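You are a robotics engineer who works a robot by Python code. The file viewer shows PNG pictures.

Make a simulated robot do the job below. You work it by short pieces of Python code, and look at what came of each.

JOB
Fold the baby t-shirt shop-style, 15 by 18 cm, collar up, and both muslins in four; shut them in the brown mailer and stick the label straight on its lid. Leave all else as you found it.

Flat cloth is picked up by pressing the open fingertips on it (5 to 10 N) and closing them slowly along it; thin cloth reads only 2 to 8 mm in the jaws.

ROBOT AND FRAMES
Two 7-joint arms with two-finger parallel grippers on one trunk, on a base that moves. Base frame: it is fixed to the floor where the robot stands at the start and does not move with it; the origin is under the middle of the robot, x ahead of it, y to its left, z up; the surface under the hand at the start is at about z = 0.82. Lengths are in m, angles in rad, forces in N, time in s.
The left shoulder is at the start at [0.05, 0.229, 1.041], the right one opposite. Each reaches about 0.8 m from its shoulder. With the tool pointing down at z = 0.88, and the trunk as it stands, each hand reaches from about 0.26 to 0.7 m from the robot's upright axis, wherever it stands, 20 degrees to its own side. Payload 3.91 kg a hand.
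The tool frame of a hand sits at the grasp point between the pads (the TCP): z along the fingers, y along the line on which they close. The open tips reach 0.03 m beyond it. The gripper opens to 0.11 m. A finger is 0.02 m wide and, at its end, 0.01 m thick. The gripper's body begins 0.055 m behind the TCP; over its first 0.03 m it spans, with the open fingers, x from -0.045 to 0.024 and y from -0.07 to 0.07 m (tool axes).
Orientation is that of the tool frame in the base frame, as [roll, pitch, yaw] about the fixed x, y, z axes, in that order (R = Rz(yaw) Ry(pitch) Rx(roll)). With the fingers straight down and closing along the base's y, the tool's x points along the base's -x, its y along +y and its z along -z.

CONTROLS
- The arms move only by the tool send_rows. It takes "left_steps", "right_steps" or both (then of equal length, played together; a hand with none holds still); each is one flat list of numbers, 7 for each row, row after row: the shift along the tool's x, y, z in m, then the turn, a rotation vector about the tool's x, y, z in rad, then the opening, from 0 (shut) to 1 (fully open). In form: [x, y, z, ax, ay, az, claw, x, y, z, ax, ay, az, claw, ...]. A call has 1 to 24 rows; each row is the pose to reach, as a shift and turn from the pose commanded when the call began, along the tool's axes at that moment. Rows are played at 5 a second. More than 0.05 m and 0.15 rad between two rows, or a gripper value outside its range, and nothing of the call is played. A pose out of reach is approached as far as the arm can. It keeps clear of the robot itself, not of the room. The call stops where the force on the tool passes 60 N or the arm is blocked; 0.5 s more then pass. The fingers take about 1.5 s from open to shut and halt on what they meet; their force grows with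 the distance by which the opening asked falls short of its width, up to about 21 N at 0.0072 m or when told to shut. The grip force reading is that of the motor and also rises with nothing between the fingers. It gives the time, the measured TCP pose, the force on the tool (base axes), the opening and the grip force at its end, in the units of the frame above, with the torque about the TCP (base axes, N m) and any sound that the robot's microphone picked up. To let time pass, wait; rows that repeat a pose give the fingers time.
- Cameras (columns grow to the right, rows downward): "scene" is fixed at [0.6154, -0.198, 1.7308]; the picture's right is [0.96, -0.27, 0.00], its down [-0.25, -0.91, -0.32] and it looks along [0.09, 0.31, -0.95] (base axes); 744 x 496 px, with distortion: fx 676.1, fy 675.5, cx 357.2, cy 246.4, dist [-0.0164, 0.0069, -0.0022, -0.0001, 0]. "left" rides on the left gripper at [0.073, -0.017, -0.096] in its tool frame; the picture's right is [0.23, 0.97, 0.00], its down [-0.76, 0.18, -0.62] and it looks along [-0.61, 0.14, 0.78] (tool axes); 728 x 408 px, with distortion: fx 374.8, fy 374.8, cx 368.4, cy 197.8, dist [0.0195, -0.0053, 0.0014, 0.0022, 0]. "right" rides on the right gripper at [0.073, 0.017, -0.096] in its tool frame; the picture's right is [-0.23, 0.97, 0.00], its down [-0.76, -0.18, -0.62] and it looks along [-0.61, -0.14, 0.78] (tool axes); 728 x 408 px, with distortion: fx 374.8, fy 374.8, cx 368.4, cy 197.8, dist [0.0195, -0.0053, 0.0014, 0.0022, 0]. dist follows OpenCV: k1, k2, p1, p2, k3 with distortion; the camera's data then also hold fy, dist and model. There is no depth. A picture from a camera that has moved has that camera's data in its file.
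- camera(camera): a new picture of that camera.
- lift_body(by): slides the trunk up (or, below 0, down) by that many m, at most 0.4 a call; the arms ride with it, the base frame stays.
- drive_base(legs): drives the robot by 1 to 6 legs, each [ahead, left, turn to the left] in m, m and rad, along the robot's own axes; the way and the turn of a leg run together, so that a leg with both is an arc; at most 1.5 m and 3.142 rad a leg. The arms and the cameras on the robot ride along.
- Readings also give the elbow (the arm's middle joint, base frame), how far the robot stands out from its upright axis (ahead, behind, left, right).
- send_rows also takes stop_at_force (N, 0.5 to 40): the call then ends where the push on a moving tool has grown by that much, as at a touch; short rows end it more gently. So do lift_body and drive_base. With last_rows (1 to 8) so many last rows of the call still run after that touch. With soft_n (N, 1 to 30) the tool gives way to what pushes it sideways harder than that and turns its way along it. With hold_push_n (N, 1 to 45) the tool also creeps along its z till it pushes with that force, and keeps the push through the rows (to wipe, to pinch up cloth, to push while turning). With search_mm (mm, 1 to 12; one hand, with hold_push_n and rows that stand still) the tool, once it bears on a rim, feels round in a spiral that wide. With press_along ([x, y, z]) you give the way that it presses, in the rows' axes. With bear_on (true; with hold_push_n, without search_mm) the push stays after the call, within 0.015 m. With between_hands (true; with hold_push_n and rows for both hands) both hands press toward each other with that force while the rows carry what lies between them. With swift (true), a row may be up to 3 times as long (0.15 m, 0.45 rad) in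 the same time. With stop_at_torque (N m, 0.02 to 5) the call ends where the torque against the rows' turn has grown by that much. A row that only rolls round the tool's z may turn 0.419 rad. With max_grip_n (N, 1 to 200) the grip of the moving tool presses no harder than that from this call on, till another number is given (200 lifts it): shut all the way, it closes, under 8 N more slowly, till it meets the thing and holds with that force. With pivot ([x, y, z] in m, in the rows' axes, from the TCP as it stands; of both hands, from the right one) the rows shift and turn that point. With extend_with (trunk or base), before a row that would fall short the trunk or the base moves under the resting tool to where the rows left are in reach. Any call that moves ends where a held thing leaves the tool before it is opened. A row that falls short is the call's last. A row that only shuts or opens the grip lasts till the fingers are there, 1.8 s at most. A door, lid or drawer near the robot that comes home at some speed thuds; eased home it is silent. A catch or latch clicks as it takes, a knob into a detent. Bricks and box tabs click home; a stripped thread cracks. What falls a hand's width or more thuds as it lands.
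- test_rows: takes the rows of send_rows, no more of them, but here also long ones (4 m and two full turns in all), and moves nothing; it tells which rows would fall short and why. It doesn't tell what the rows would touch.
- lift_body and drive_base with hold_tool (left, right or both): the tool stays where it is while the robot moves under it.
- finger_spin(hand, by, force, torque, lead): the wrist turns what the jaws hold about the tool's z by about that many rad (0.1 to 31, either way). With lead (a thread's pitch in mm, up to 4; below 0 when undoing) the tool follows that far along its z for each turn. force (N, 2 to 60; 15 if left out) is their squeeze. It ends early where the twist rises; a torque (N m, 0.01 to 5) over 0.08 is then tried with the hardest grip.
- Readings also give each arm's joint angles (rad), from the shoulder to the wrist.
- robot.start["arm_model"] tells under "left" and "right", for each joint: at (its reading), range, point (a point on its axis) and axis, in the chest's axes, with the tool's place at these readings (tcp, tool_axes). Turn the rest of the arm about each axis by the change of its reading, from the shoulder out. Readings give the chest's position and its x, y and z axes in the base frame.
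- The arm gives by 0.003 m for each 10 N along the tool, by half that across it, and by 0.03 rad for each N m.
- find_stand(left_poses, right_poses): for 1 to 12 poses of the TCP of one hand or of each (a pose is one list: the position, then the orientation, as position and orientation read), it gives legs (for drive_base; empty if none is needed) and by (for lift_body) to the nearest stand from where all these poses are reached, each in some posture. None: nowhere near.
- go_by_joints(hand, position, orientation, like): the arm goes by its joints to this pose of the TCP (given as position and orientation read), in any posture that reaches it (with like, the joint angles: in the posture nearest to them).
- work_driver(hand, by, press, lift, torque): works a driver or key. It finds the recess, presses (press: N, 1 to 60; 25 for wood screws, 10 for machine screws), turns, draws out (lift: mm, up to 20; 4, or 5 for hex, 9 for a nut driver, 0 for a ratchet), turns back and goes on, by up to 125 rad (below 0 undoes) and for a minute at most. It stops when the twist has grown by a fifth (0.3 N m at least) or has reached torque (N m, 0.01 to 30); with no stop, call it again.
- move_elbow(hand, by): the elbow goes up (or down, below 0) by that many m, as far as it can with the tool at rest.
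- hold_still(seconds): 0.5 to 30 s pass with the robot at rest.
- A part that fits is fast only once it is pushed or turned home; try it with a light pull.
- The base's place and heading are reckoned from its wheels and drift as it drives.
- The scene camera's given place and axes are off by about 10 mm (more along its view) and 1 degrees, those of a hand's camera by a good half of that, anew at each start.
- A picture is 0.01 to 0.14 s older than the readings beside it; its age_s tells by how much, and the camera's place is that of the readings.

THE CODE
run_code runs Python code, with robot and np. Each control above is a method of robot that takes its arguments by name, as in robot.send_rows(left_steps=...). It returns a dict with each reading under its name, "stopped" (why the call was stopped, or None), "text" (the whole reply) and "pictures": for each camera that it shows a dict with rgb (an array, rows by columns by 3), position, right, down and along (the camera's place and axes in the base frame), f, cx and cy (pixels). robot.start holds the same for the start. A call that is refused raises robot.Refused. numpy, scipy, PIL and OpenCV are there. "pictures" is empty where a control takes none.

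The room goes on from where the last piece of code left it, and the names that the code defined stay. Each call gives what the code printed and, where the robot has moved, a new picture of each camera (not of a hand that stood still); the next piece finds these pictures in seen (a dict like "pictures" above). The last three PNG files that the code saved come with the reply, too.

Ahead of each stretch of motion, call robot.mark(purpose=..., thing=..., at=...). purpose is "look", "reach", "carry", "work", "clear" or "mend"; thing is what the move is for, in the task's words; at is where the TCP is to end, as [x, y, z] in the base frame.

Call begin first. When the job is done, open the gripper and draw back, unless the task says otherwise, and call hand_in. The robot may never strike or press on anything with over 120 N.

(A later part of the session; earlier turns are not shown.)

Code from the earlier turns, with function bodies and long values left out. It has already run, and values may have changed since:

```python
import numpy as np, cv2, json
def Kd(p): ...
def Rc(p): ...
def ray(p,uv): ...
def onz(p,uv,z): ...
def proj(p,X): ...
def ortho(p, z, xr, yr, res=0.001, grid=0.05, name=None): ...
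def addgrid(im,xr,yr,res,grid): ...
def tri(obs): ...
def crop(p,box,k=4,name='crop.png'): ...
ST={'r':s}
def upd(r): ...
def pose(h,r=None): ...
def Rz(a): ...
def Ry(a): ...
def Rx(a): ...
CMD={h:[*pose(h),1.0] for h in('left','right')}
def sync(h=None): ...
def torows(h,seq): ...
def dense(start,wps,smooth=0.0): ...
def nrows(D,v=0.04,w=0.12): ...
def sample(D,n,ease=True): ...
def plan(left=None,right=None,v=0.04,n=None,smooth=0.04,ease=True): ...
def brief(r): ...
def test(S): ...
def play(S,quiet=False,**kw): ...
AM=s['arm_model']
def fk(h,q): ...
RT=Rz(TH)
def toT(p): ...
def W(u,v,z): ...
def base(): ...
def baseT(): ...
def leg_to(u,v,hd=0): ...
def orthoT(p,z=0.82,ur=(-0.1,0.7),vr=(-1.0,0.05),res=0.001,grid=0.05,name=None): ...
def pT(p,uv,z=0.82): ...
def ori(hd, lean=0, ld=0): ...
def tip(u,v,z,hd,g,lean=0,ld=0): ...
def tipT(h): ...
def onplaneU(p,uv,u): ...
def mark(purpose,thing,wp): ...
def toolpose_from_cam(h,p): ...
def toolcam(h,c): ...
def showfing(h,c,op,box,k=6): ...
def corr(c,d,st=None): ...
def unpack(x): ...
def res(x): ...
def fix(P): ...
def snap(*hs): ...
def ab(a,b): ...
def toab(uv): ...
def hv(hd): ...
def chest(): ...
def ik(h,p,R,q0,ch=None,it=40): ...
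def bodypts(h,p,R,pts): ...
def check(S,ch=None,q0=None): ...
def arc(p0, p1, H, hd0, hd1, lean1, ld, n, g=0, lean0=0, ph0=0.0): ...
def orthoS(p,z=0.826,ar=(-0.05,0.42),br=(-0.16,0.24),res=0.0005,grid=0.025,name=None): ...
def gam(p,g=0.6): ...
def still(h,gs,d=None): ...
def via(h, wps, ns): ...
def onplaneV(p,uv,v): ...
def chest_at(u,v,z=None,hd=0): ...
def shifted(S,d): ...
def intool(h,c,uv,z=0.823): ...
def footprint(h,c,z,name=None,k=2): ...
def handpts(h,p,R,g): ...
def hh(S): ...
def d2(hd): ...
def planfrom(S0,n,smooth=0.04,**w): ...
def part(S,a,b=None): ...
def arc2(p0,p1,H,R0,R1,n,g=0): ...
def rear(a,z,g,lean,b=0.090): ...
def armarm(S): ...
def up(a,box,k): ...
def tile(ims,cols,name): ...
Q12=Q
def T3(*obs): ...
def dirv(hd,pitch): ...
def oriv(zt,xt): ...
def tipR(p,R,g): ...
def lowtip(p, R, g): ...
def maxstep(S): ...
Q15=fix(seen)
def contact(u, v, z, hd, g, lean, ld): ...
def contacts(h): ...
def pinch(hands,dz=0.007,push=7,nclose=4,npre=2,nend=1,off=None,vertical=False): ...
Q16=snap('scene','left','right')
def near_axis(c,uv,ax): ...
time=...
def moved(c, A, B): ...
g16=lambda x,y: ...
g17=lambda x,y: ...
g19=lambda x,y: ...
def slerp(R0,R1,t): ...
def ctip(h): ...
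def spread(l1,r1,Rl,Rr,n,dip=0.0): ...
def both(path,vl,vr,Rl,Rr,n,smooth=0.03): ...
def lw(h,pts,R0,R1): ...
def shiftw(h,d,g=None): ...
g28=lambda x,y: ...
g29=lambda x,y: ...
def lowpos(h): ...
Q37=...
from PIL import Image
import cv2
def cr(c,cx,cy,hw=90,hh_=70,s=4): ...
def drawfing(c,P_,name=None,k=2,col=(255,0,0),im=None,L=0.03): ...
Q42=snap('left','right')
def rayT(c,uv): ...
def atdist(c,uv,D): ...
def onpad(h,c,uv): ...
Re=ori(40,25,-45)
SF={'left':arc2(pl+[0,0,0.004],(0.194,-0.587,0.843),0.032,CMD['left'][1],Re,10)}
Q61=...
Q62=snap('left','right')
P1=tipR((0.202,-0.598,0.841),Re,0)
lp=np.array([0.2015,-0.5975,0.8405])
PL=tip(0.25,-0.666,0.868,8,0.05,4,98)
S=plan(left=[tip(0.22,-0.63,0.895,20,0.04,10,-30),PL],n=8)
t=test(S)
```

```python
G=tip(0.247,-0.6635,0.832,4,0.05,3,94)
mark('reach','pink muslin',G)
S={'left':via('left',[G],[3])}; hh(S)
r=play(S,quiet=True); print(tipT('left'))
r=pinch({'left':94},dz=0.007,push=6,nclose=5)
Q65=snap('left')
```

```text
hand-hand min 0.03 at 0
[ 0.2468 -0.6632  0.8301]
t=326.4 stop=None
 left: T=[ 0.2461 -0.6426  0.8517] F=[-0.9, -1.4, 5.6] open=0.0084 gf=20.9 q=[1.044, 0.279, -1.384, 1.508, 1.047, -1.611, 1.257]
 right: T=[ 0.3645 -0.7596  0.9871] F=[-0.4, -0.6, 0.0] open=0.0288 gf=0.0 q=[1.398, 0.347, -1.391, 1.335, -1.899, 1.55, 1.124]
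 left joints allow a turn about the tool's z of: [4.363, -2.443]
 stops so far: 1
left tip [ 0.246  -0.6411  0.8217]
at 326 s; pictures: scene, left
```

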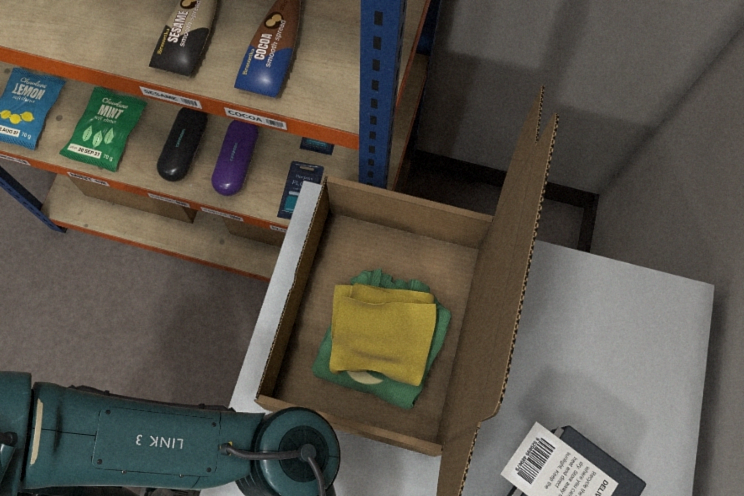

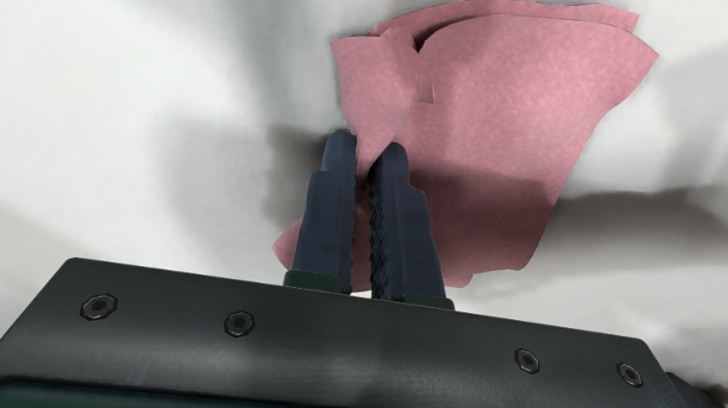

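```python
WP=[tip(0.238,-0.632,0.92,3,0,3,94),tip(0.175,-0.51,1.045,0,0,0,0),tip(0.166,-0.34,1.07,0,0,0,0),tip(0.166,-0.17,1.05,0,0,0,0),tip(0.166,-0.125,1.0,0,0,0,0)]
S=plan(left=WP,n=24,smooth=0.05)
maxstep(S); t=test(S); check(S); armarm(S)
```

```text
left maxstep 0.034 0.014
every row is in reach
left ikerr 0.0001 {'lid': (0.054, 15), 'wall': (0.079, 0), 'printer': (0.209, 0), 'shelf': (0.097, 23)} lowest body z 0.896 q [ 0.97  1.61 -0.93  1.63  1.6  -1.6   0.04] elbow [-0.1344 -0.1344  1.2099]
arm-arm min 0.05 at 0
at 326 s; pictures: scene
```

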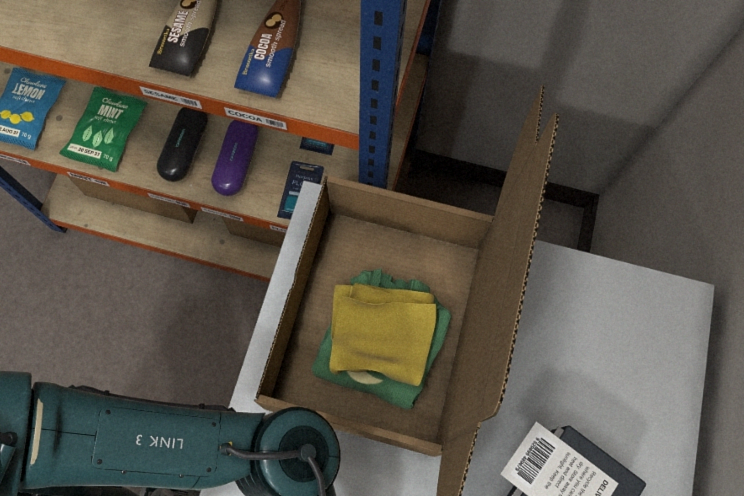

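```python
mark('carry','pink muslin',tip(0.166,-0.215,0.885,0,0,0,0))
r=play(part(S,0,9))
Q66=snap('left','right')
```

```text
t=328.8 stop=None
 left: T=[ 0.1879 -0.5328  1.0461] F=[0.1, 0.2, -0.4] open=0.0077 gf=20.0 q=[1.473, 0.733, -1.344, 2.058, 1.588, -1.761, 1.337]
 right: T=[ 0.3652 -0.7596  0.9868] F=[-0.6, -0.5, 0.0] open=0.0288 gf=0.0 q=[1.391, 0.347, -1.381, 1.335, -1.909, 1.555, 1.122]
 left joints allow a turn about the tool's z of: [4.189, -1.571]
 stops so far: 1
at 329 s; pictures: scene, left
```

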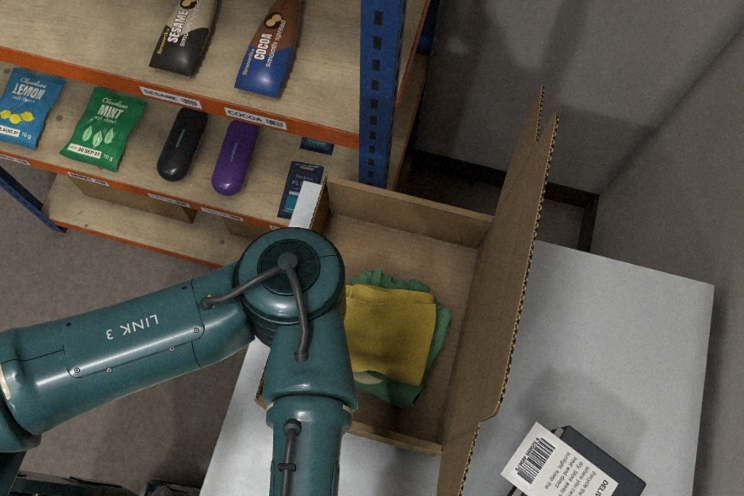

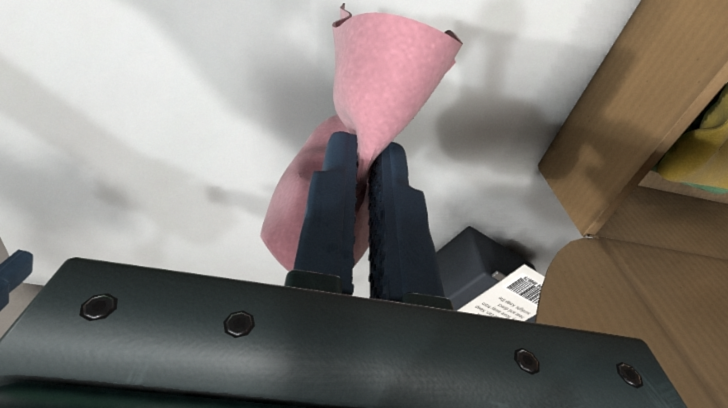

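```python
ims=[Q37[k]['rgb'] for k in Q37 if k!='scene']+[gam(Q66['left'],0.7),Q66['right']['rgb']]
print(list(Q37))
Image.fromarray(np.vstack(ims)).save('/tmp/a.png')
Image.fromarray(cr(dict(rgb=gam(Q66['left'],0.7)),370,140,140,140,4)).save('/tmp/b.png')
```

```text
['left', 'right']
at 329 s; pictures: a.png, b.png
```

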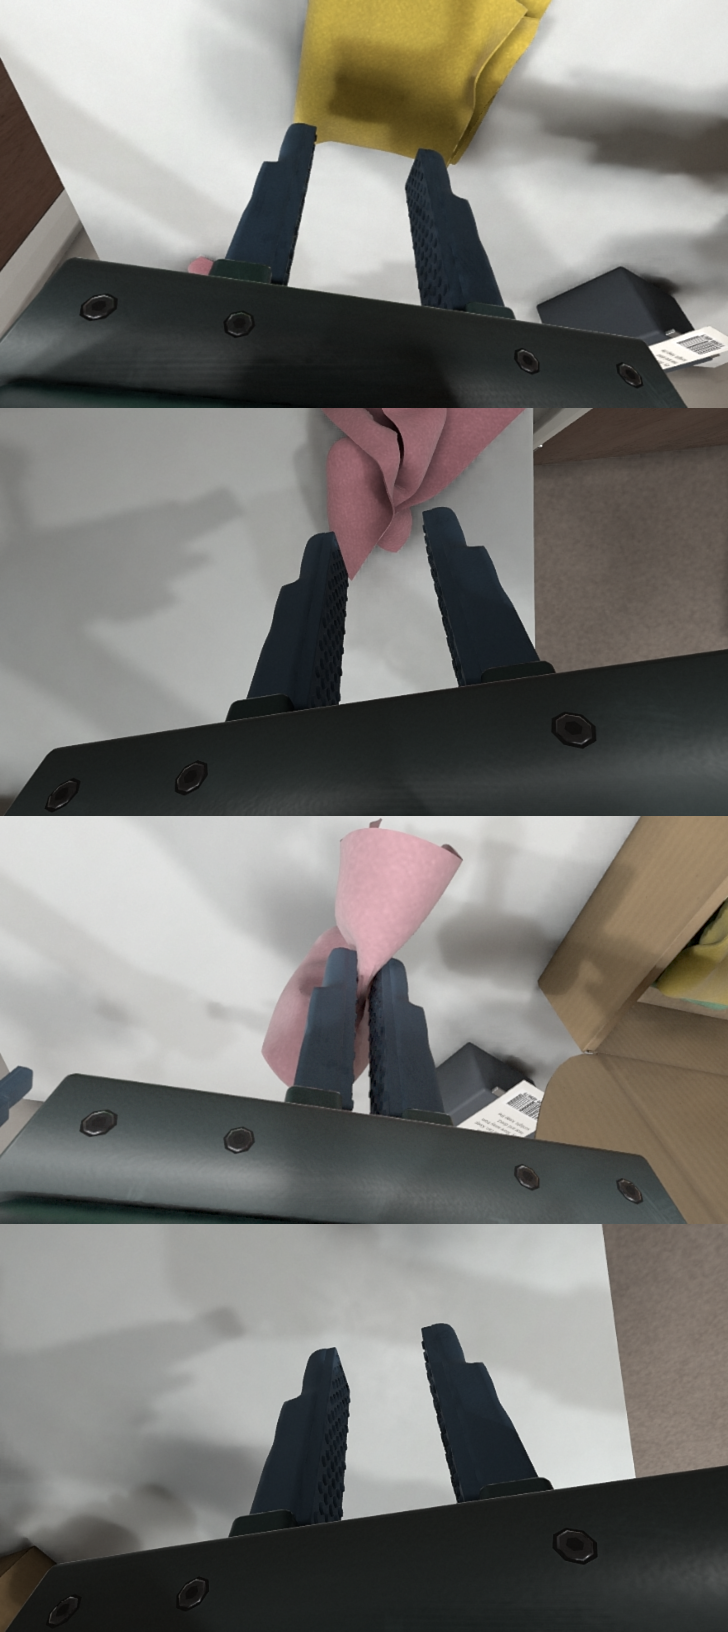

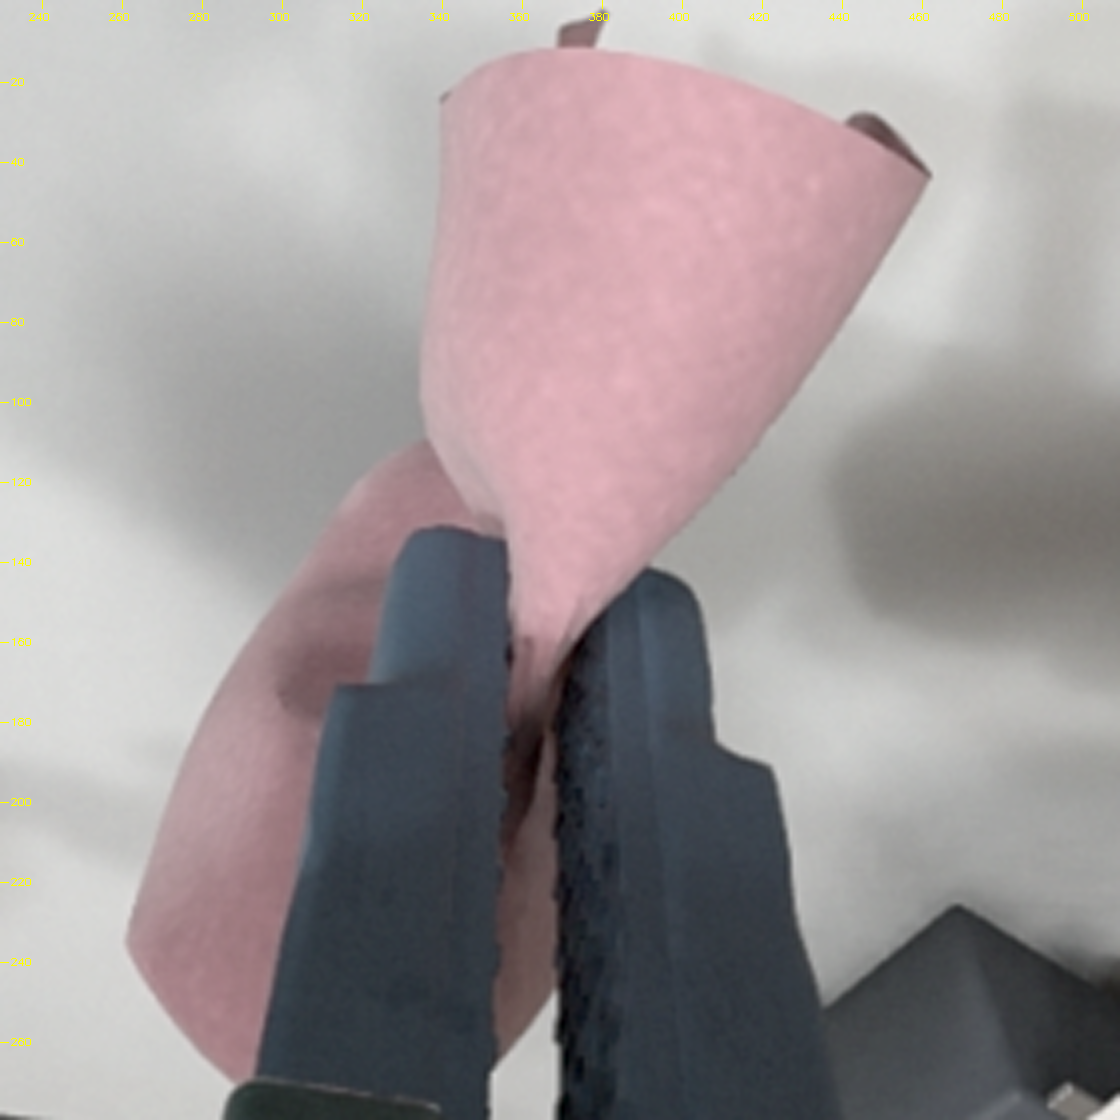

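```python
r=play(part(S,9)); time.sleep(0.5)
Q67=snap('left','scene')
```

```text
t=333.4 stop=None
 left: T=[ 0.1654 -0.1238  1.0272] F=[-0.1, -0.1, -0.5] open=0.0074 gf=19.3 q=[1.269, 1.607, -1.234, 1.63, 1.581, -1.607, 0.037]
 right: T=[ 0.365  -0.7596  0.9868] F=[-0.5, -0.6, -0.1] open=0.0288 gf=0.1 q=[1.391, 0.347, -1.381, 1.333, -1.909, 1.555, 1.122]
 left joints allow a turn about the tool's z of: [2.967, -2.967]
 stops so far: 1
at 334 s; pictures: scene, left
```

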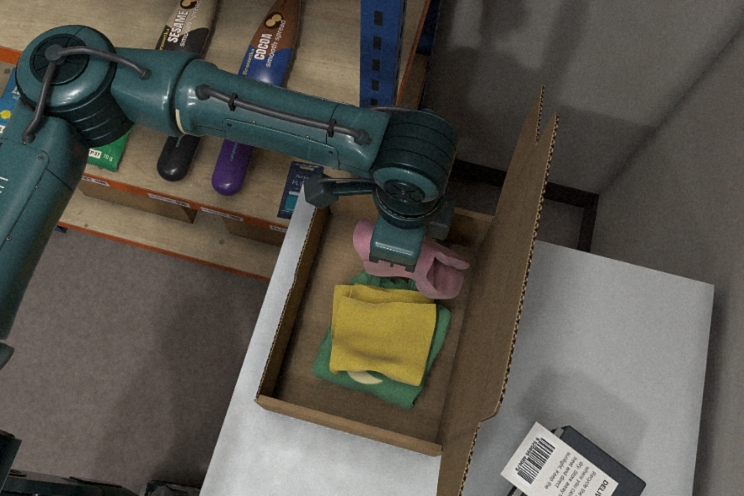

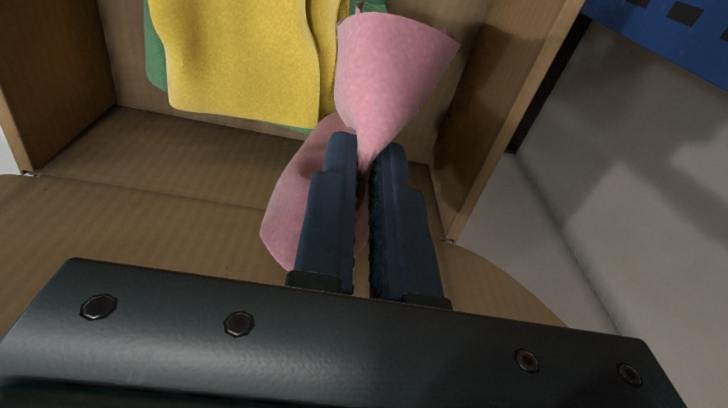

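```python
WP=[tip(0.166,-0.116,0.965,0,0,0,0),tip(0.166,-0.165,0.915,0,0,5,90),tip(0.166,-0.218,0.884,0,0,10,90)]
S=plan(left=WP,n=11,smooth=0.03)
maxstep(S); t=test(S); check(S)
if 'every row' in t['text']:
    mark('carry','pink muslin',WP[-1])
    r=play(S); time.sleep(0.3)
    Q68=snap('left','scene')
```

```text
left maxstep 0.018 0.025
every row is in reach
left ikerr 0.0 {'lid': (0.054, 8), 'wall': (0.033, 10), 'printer': (0.172, 10), 'shelf': (0.096, 0)} lowest body z 0.947 q [ 1.1   1.47 -1.41  1.94  1.26 -1.39  0.52] elbow [-0.0979 -0.1384  1.1834]
t=336.6 stop=None
 left: T=[ 0.1654 -0.2223  0.9103] F=[0.1, 0.1, -0.4] open=0.0074 gf=20.3 q=[1.063, 1.471, -1.377, 1.929, 1.26, -1.386, 0.518]
 right: T=[ 0.365  -0.7595  0.9867] F=[-0.7, -0.8, 0.0] open=0.0288 gf=0.1 q=[1.391, 0.346, -1.381, 1.333, -1.909, 1.555, 1.122]
 left joints allow a turn about the tool's z of: [3.491, -2.443]
 stops so far: 1
at 337 s; pictures: scene, left
```

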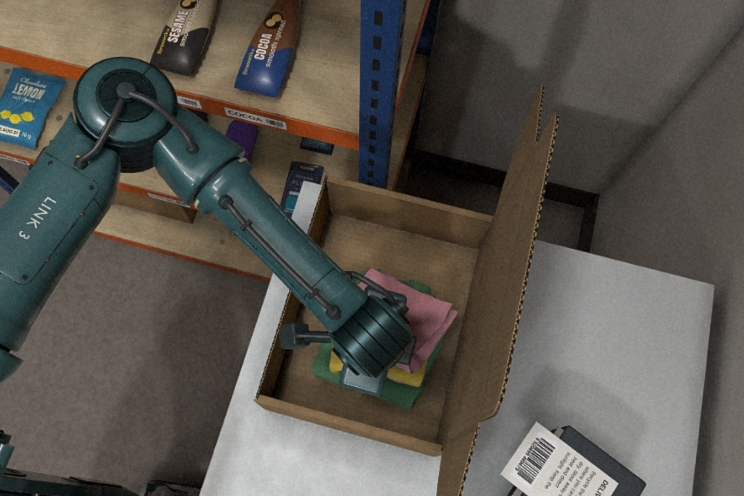

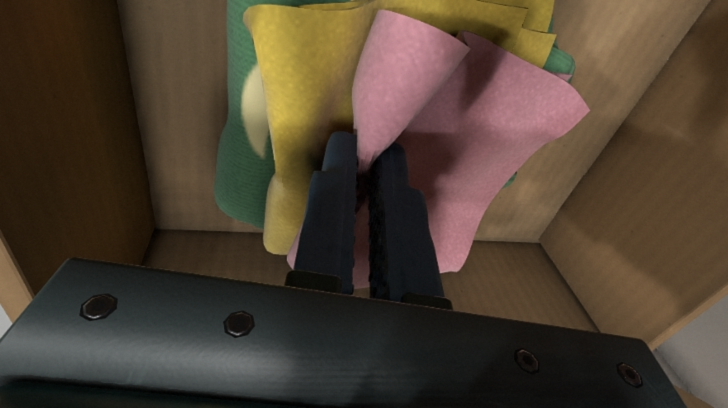

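```python
Rk=CMD['left'][1]
A=tip(0.164,-0.224,0.879,0,0,10,90)
Bq=tip(0.164,-0.224-0.016,0.877,0,0.04,10,90)
Cq=tip(0.160,-0.25,0.93,0,0.04,8,90)
Dq=tip(0.14,-0.30,1.02,0,0.04,5,90)
S={'left':via('left',[A,Bq],[1,4])}
S=planfrom(S,8,left=[Cq,Dq])
maxstep(S); t=test(S); check(S)
if 'every row' in t['text']:
    mark('clear','pink muslin',Dq)
    r=play(S); time.sleep(0.5)
    Q69=snap('left','scene')
    a=orthoT(Q69['scene'],0.865,(0.03,0.30),(-0.34,-0.02),0.0004,0.02,'/tmp/o2.png')
```

```text
left maxstep 0.023 0.015
every row is in reach
left ikerr 0.0 {'lid': (0.056, 0), 'wall': (0.016, 4), 'printer': (0.171, 4), 'shelf': (0.099, 8)} lowest body z 0.94 q [ 1.31  1.48 -1.16  2.19  1.57 -1.76  0.71] elbow [-0.0964 -0.138   1.1983]
t=339.7 stop=None
 left: T=[ 0.14   -0.3011  1.047 ] F=[-0.1, 0.2, -0.4] open=0.04 gf=0.0 q=[1.262, 1.478, -1.126, 2.192, 1.559, -1.761, 0.707]
 right: T=[ 0.3649 -0.7595  0.9867] F=[-0.5, -0.6, 0.1] open=0.0288 gf=0.1 q=[1.391, 0.346, -1.381, 1.333, -1.909, 1.555, 1.122]
 left joints allow a turn about the tool's z of: [3.665, -2.269]
 stops so far: 1
at 340 s; pictures: scene, left, o2.png
```

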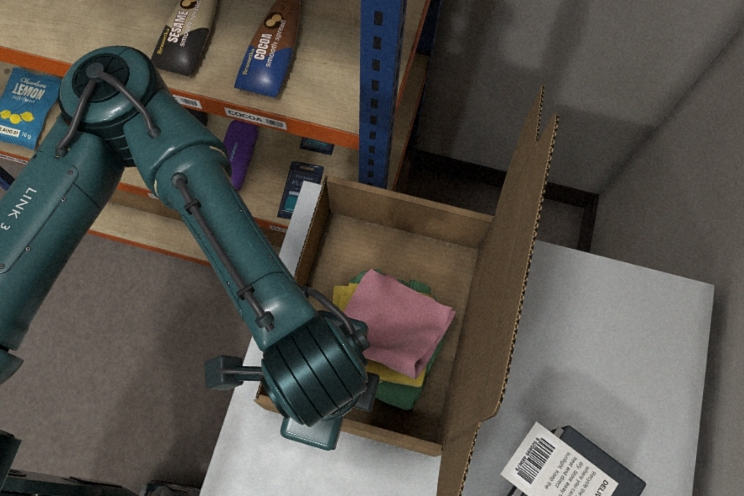

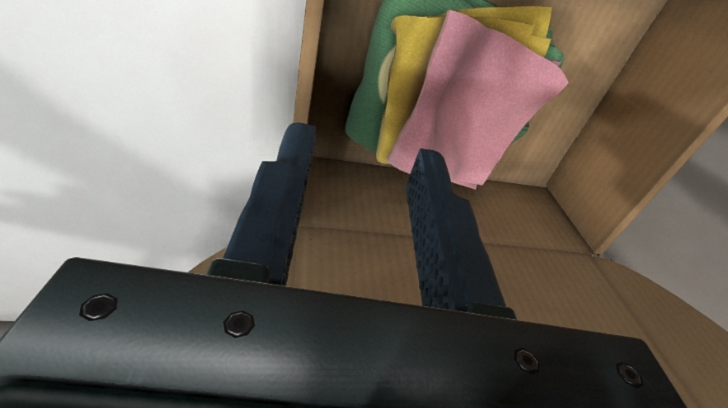

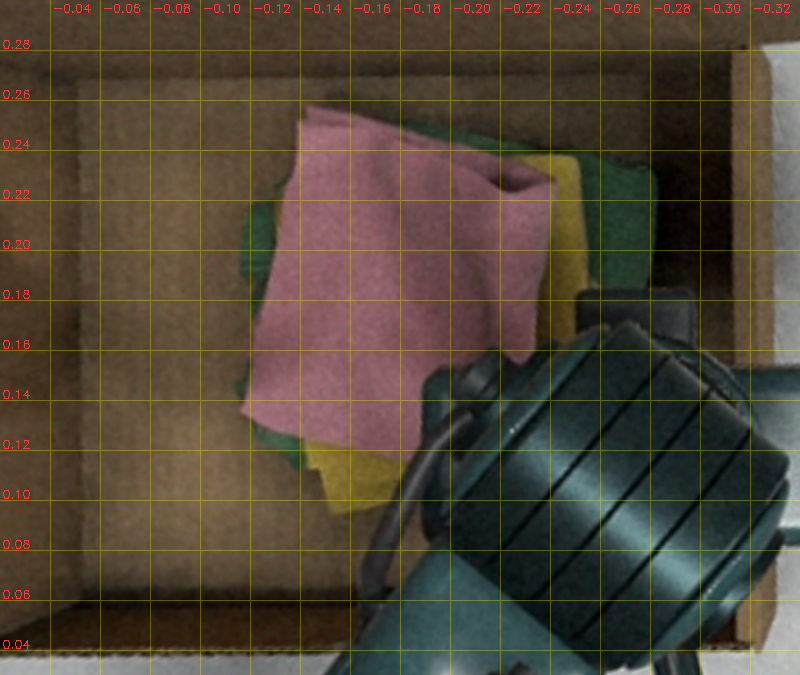

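```python
cl,cs=Q69['left'],Q69['scene']
Image.fromarray(np.hstack([cr(dict(rgb=gam(cl,0.7)),465,100,120,100,4),cr(dict(rgb=gam(cs,0.7)),395,335,80,80,5)])).save('/tmp/a.png')
for a,b in (((568,82),(372,269)),((476,190),(457,311)),((390,163),(416,377))):
    T3((cl,a),(cs,b))
print(pT(cl,(449,10),0.87))
a=orthoT(cl,0.868,(0.03,0.30),(-0.34,-0.02),0.0004,0.02,'/tmp/o2.png')
```

```text
[ 0.137  -0.1174  0.8685] [[-0.7, 0.4], [-0.2, -0.3]]
[ 0.26   -0.1401  0.8595] [[-0.6, 0.1], [-0.1, -0.4]]
[ 0.2282 -0.2426  0.8817] [[-0.2, 0.0], [-0.0, -0.2]]
[ 0.1062 -0.2325  0.87  ]
at 340 s; pictures: a.png, o2.png
```

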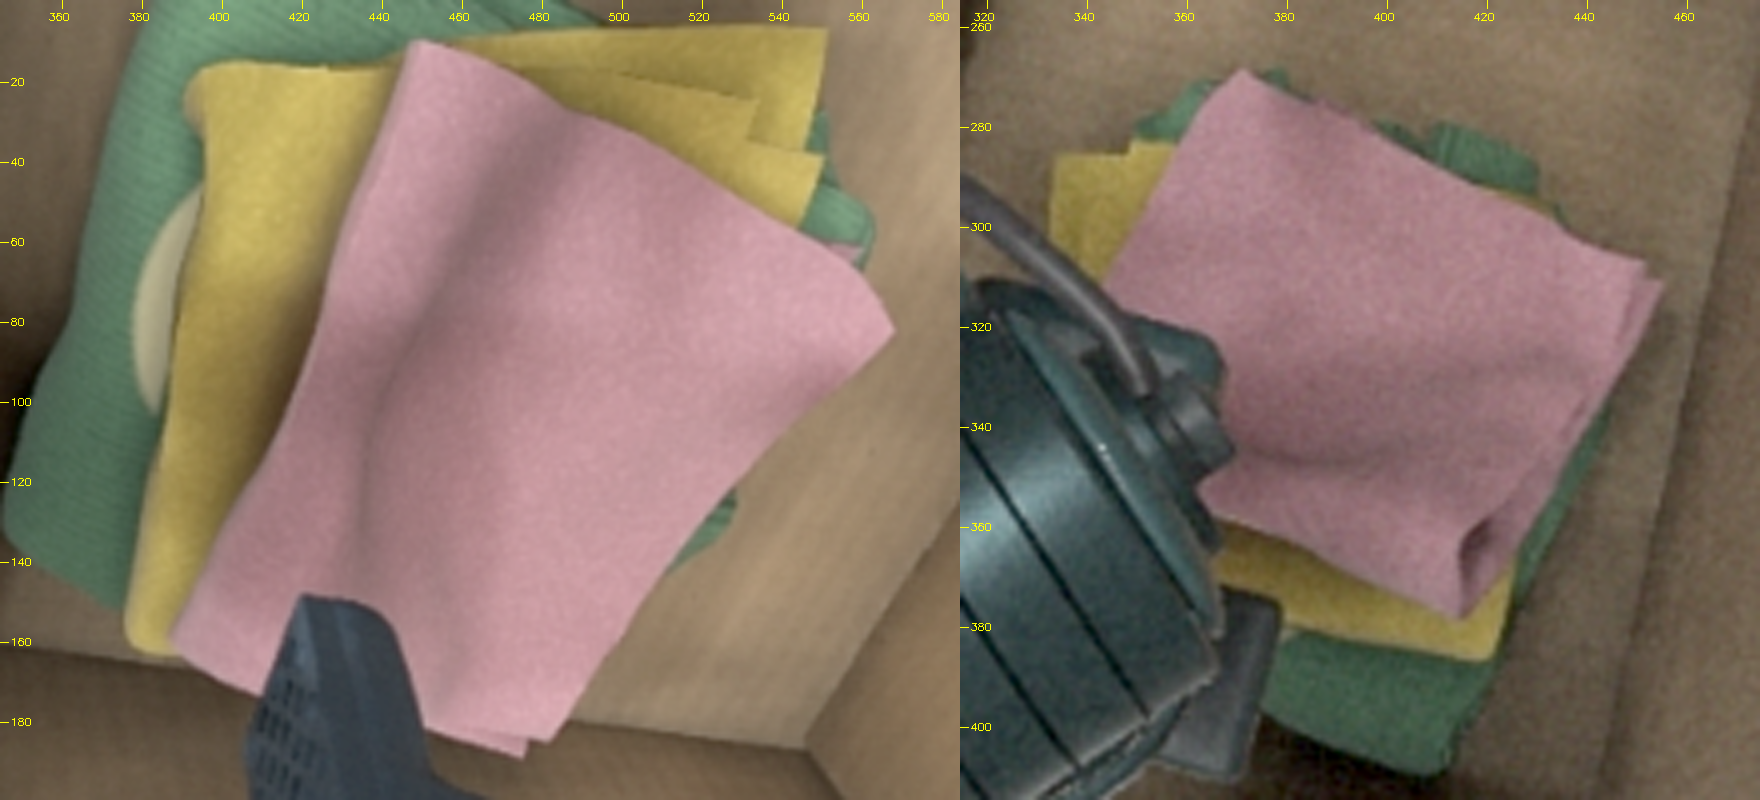

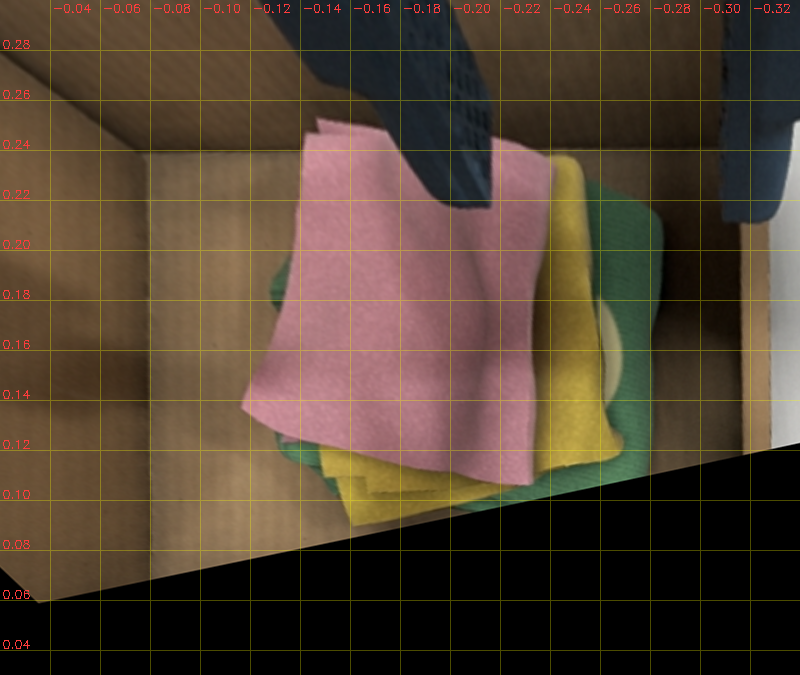

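```python
names=[k for k in globals() if k.startswith('Q') and isinstance(globals()[k],dict)]
rows=[]
pts=np.array([W(0.275,v,z) for v in (-0.41,-0.33,-0.18,-0.03,0.05) for z in (0.94,1.03,1.12,1.19)])
for nm in names:
    Q_=globals()[nm]
    for k,c in Q_.items():
        if k=='scene' or not isinstance(c,dict) or 'rgb' not in c: continue
        uv=proj(c,pts); vis=(uv[:,0]>0)&(uv[:,0]<728)&(uv[:,1]>0)&(uv[:,1]<(260+uv[:,0]*0.12 if k=='left' else 345-uv[:,0]*0.145))
        if vis.sum()>=3: rows.append((int(vis.sum()),nm,k,toT(c['position']).round(2).tolist()))
for r_ in sorted(rows,reverse=True): print(r_)
print([k for k in robot.start['pictures']])
Image.fromarray(cv2.resize(gam(Q69['scene'],0.7)[60:496,230:660],None,fx=2.6,fy=2.6,interpolation=cv2.INTER_CUBIC)).save('/tmp/a.png')
```

```text
(6, 'Q42', 'right', [0.29, -0.76, 1.41])
(6, 'Q41', 'right', [0.29, -0.76, 1.41])
(6, 'Q16', 'right', [0.27, -0.77, 1.4])
(5, 'Q69', 'left', [0.06, -0.33, 1.14])
(4, 'Q38', 'left', [0.08, -0.4, 1.16])
(4, 'Q15', 'left', [0.09, -0.47, 1.16])
(4, 'Q14', 'left', [0.09, -0.47, 1.16])
(4, 'Q13', 'left', [0.09, -0.47, 1.16])
(4, 'Q12', 'left', [0.08, -0.37, 1.16])
(4, 'Q', 'left', [0.08, -0.4, 1.16])
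(3, 'Q67', 'left', [0.09, -0.14, 1.13])
['scene', 'right', 'left']
at 340 s; pictures: a.png
```

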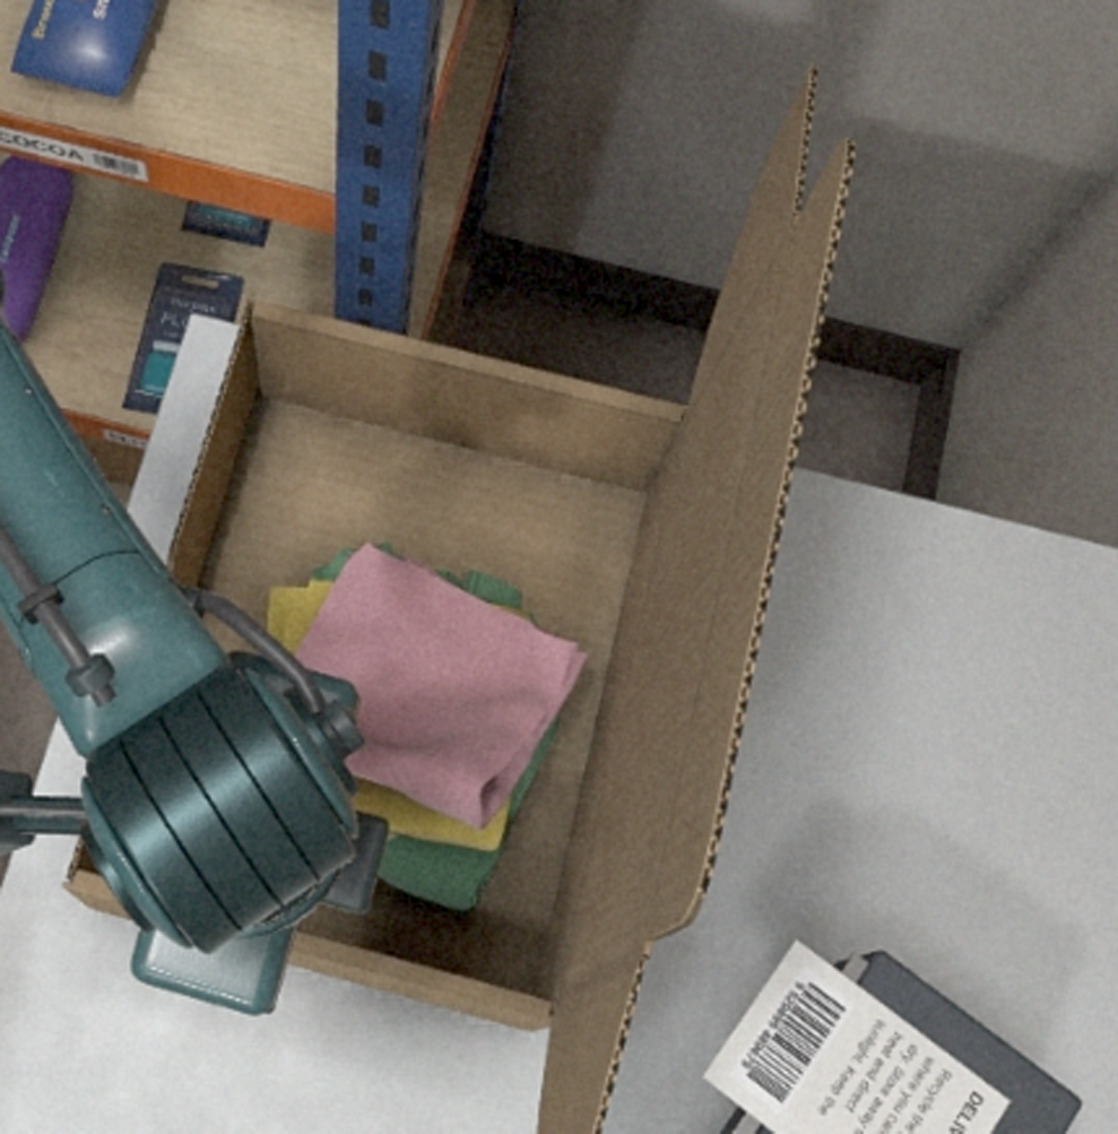

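```python
def orthoU(c,u,vr,zr,res=0.0005,grid=0.02,name=None,g=0.7):
    vs=np.arange(vr[1],vr[0],-res); zs=np.arange(zr[1],zr[0],-res); V,Z=np.meshgrid(vs,zs)
    U=u(Z) if callable(u) else np.full_like(V,u)
    Pw=np.c_[U.ravel(),V.ravel(),Z.ravel()]@RT.T+(W(0,0,0))
    uv=proj(c,Pw).reshape(len(zs),len(vs),2).astype(np.float32)
    im=cv2.remap(gam(c,g),uv[...,0],uv[...,1],cv2.INTER_CUBIC)
    if grid:
        for v in np.arange(np.ceil(vr[0]/grid)*grid,vr[1],grid):
            x=int((vr[1]-v)/res); cv2.line(im,(x,0),(x,12),(255,255,0),1); cv2.putText(im,f'{v:.2f}',(x-18,24),0,0.33,(255,0,0),1)
        for z in np.arange(np.ceil(zr[0]/grid)*grid,zr[1],grid):
            y=int((zr[1]-z)/res); cv2.line(im,(0,y),(12,y),(255,255,0),1); cv2.putText(im,f'{z:.2f}',(14,y+4),0,0.33,(255,0,0),1)
        for v in np.arange(np.ceil(vr[0]/grid)*grid,vr[1],grid):
            for z in np.arange(np.ceil(zr[0]/grid)*grid,zr[1],grid): cv2.circle(im,(int((vr[1]-v)/res),int((zr[1]-z)/res)),1,(0,255,255),-1)
    if name: Image.fromarray(im).save(name)
    return im
a=orthoU(Q69['scene'],0.275,(-0.45,0.12),(0.8,1.26),name='/tmp/o1.png')
b=orthoU(Q69['left'],0.275,(-0.45,0.12),(0.8,1.10)); c_=orthoU(Q67['left'],0.275,(-0.45,0.12),(0.8,1.10))
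Image.fromarray(np.vstack([b,c_])).save('/tmp/o2.png')
Image.fromarray(np.vstack([np.hstack([gam(Q16['right'],0.7),gam(Q42['right'],0.7)]),np.hstack([gam(Q12['left'],0.7),gam(robot.start['pictures']['left'],0.7)]),np.hstack([gam(Q15['left'],0.7),gam(robot.start['pictures']['right'],0.7)])])).save('/tmp/a.png')
print(toT(Q69['scene']['position']))
```

```text
[ 0.1882 -0.3755  1.7314]
at 340 s; pictures: o1.png, o2.png, a.png
```

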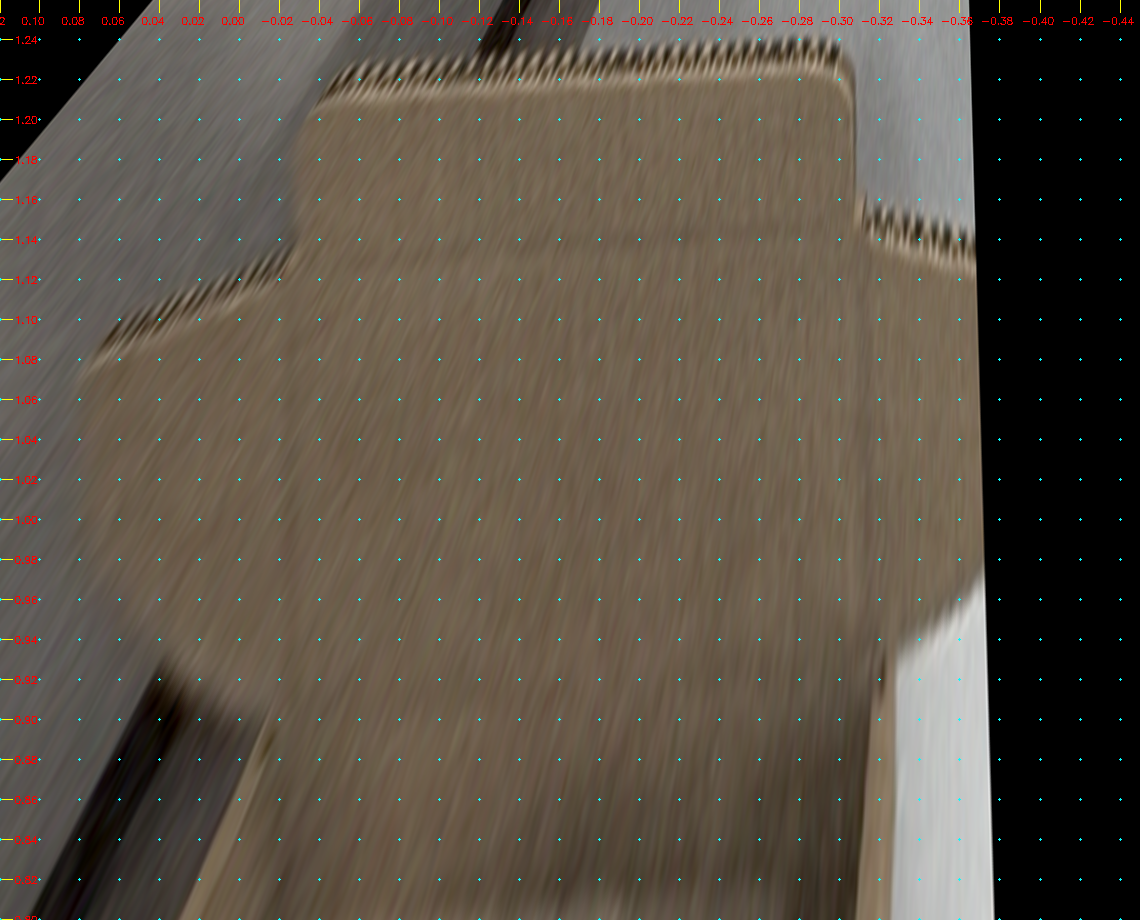

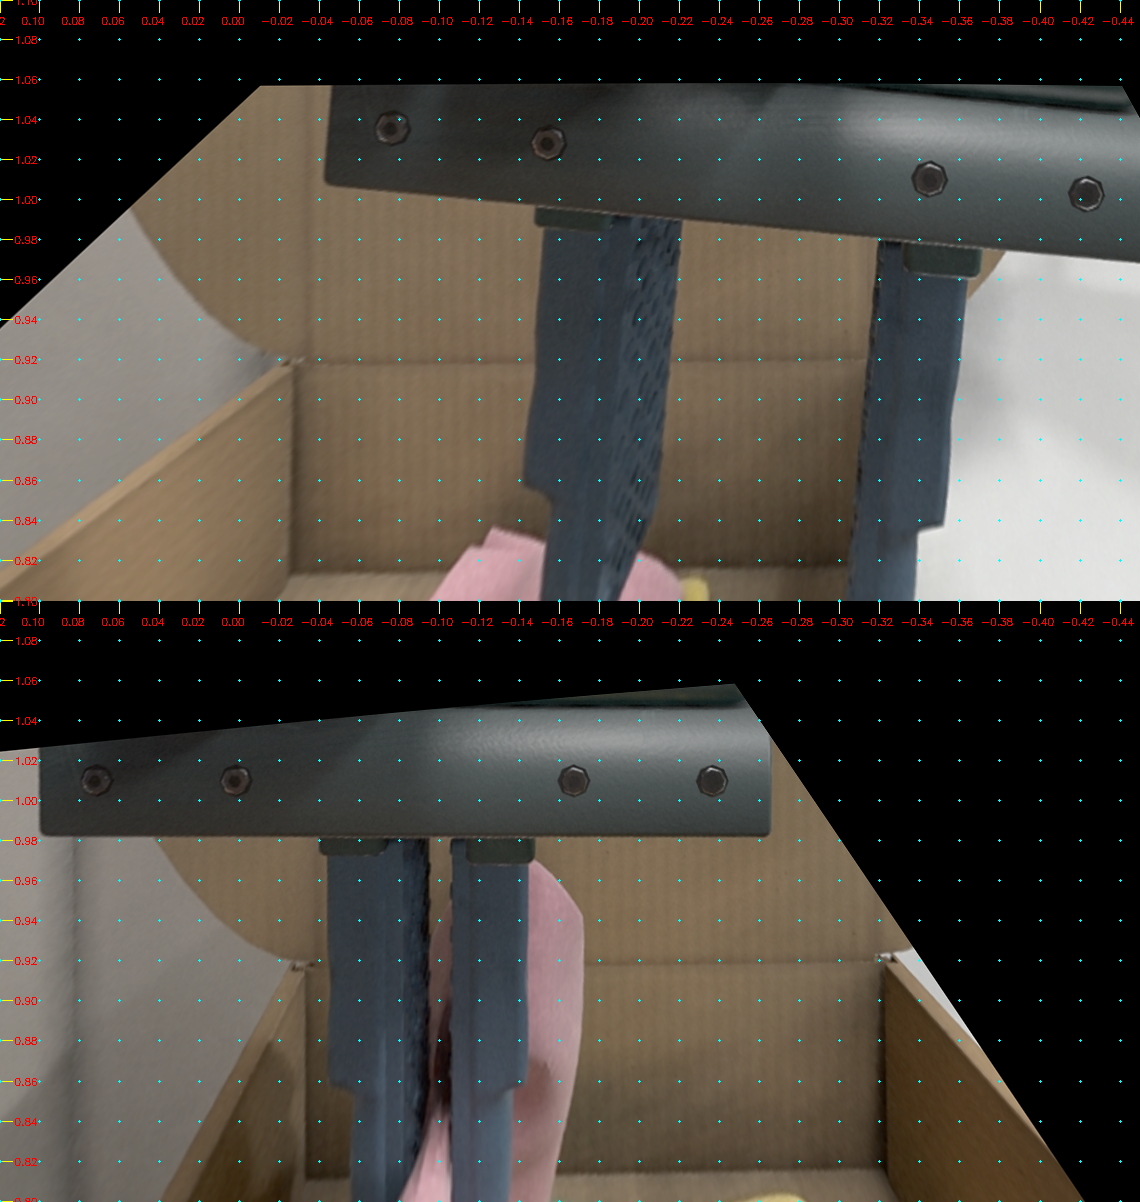

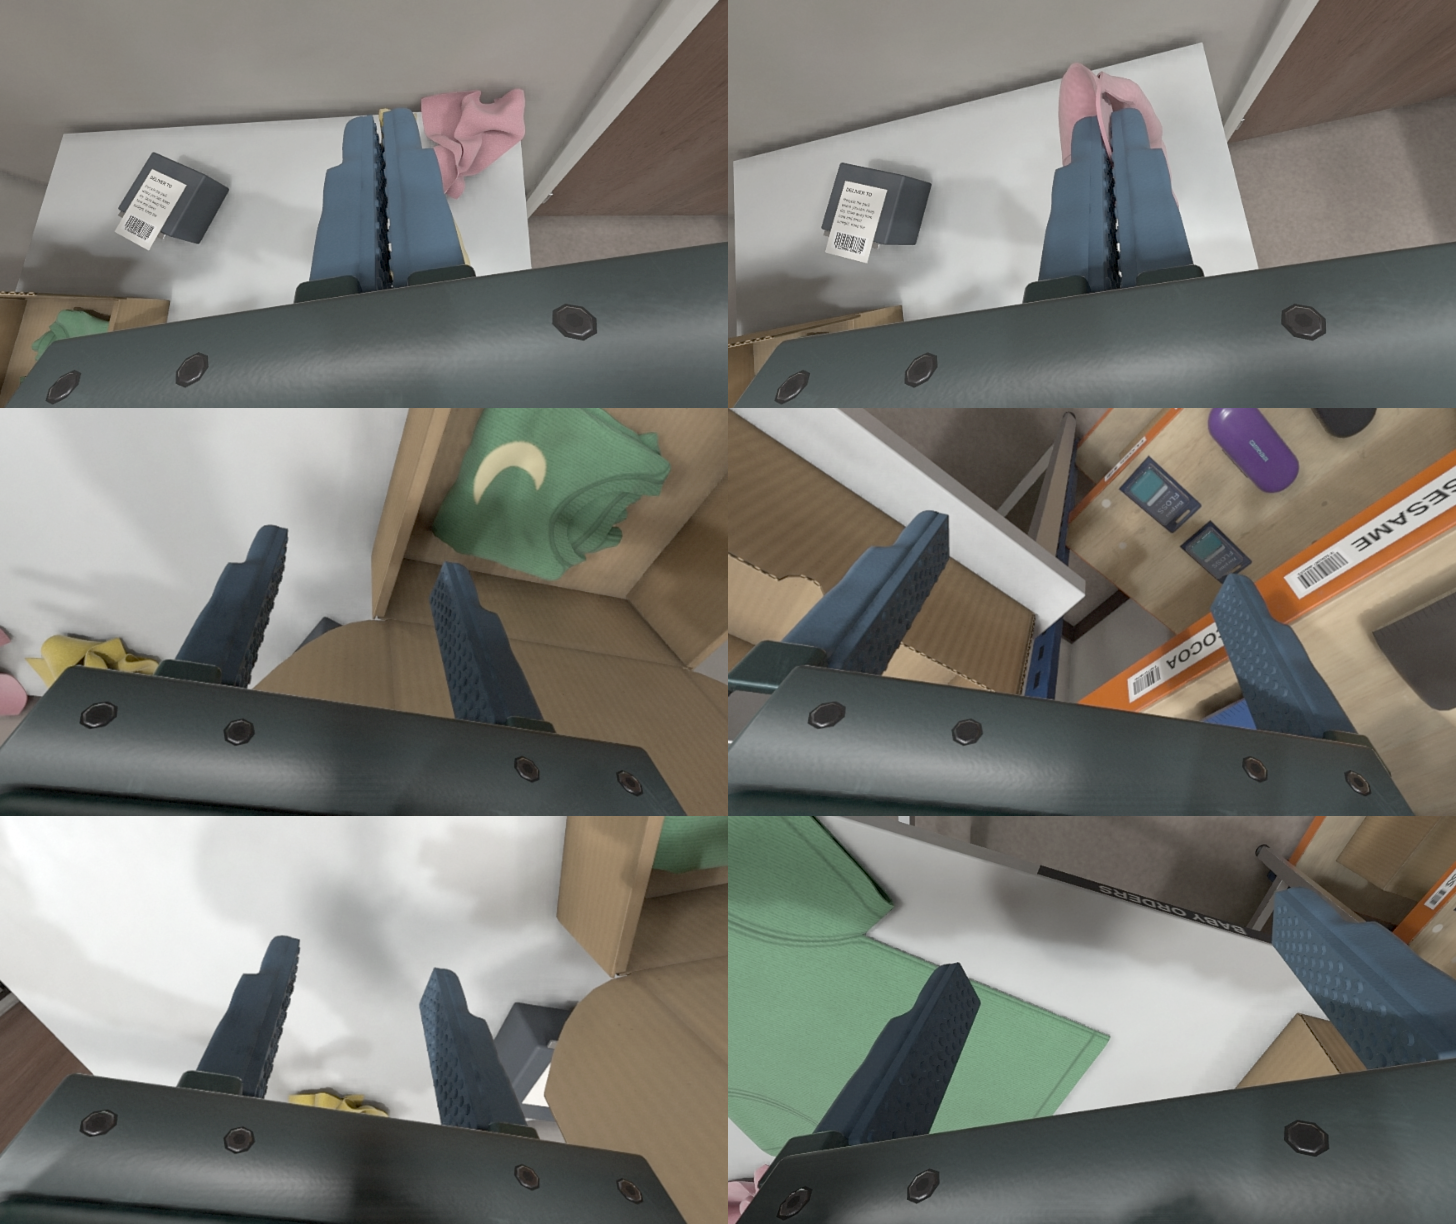

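```python
print(AM['left']['range'],AM['right']['range'])
q=ST['r']['left_joint angles']; t_,R_,pts,ax=fk('left',q); print('joints in tool frame',((pts-t_)@R_).round(3)); print(pts.round(3))
cs=Q69['scene']; cl=Q69['left']
Image.fromarray(np.vstack([np.hstack([cr(dict(rgb=gam(cs,0.7)),330,190,30,25,8),cr(dict(rgb=gam(cs,0.7)),490,220,30,25,8)]),np.hstack([cr(dict(rgb=gam(cs,0.7)),265,400,30,25,8),cr(dict(rgb=gam(cs,0.7)),440,445,30,25,8)])])).save('/tmp/a.png')
a=orthoT(Q65['left'] if False else Q61['left'],0.92,(0,0.1),(0,0.1),0.001,0.05) if False else None
S0=snap('scene')['scene']
a=orthoT(S0,0.922,(0.0,0.6),(-0.45,0.1),0.0005,0.02,'/tmp/o1.png')
```

```text
[[-1.15192, 2.96706], [-0.40143, 2.56563], [-2.56563, 2.56563], [0.03491, 2.51327], [-2.86234, 2.86234], [-2.00713, 2.00713], [-3.00197, 3.00197]] [[-1.15192, 2.96706], [-0.40143, 2.56563], [-2.56563, 2.56563], [0.03491, 2.51327], [-2.86234, 2.86234], [-2.00713, 2.00713], [-3.00197, 3.00197]]
joints in tool frame [[ 0.287 -0.193 -0.174]
 [ 0.286 -0.129 -0.168]
 [ 0.277 -0.037 -0.156]
 [ 0.237  0.176 -0.134]
 [ 0.152  0.13  -0.151]
 [-0.    -0.    -0.19 ]
 [-0.    -0.    -0.135]]
[[ 0.05   0.165  0.   ]
 [ 0.05   0.229  0.   ]
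 [ 0.058  0.322 -0.003]
 [ 0.097  0.536 -0.006]
 [ 0.182  0.489  0.007]
 [ 0.335  0.357  0.033]
 [ 0.335  0.362 -0.021]]
at 340 s; pictures: a.png, o1.png
```

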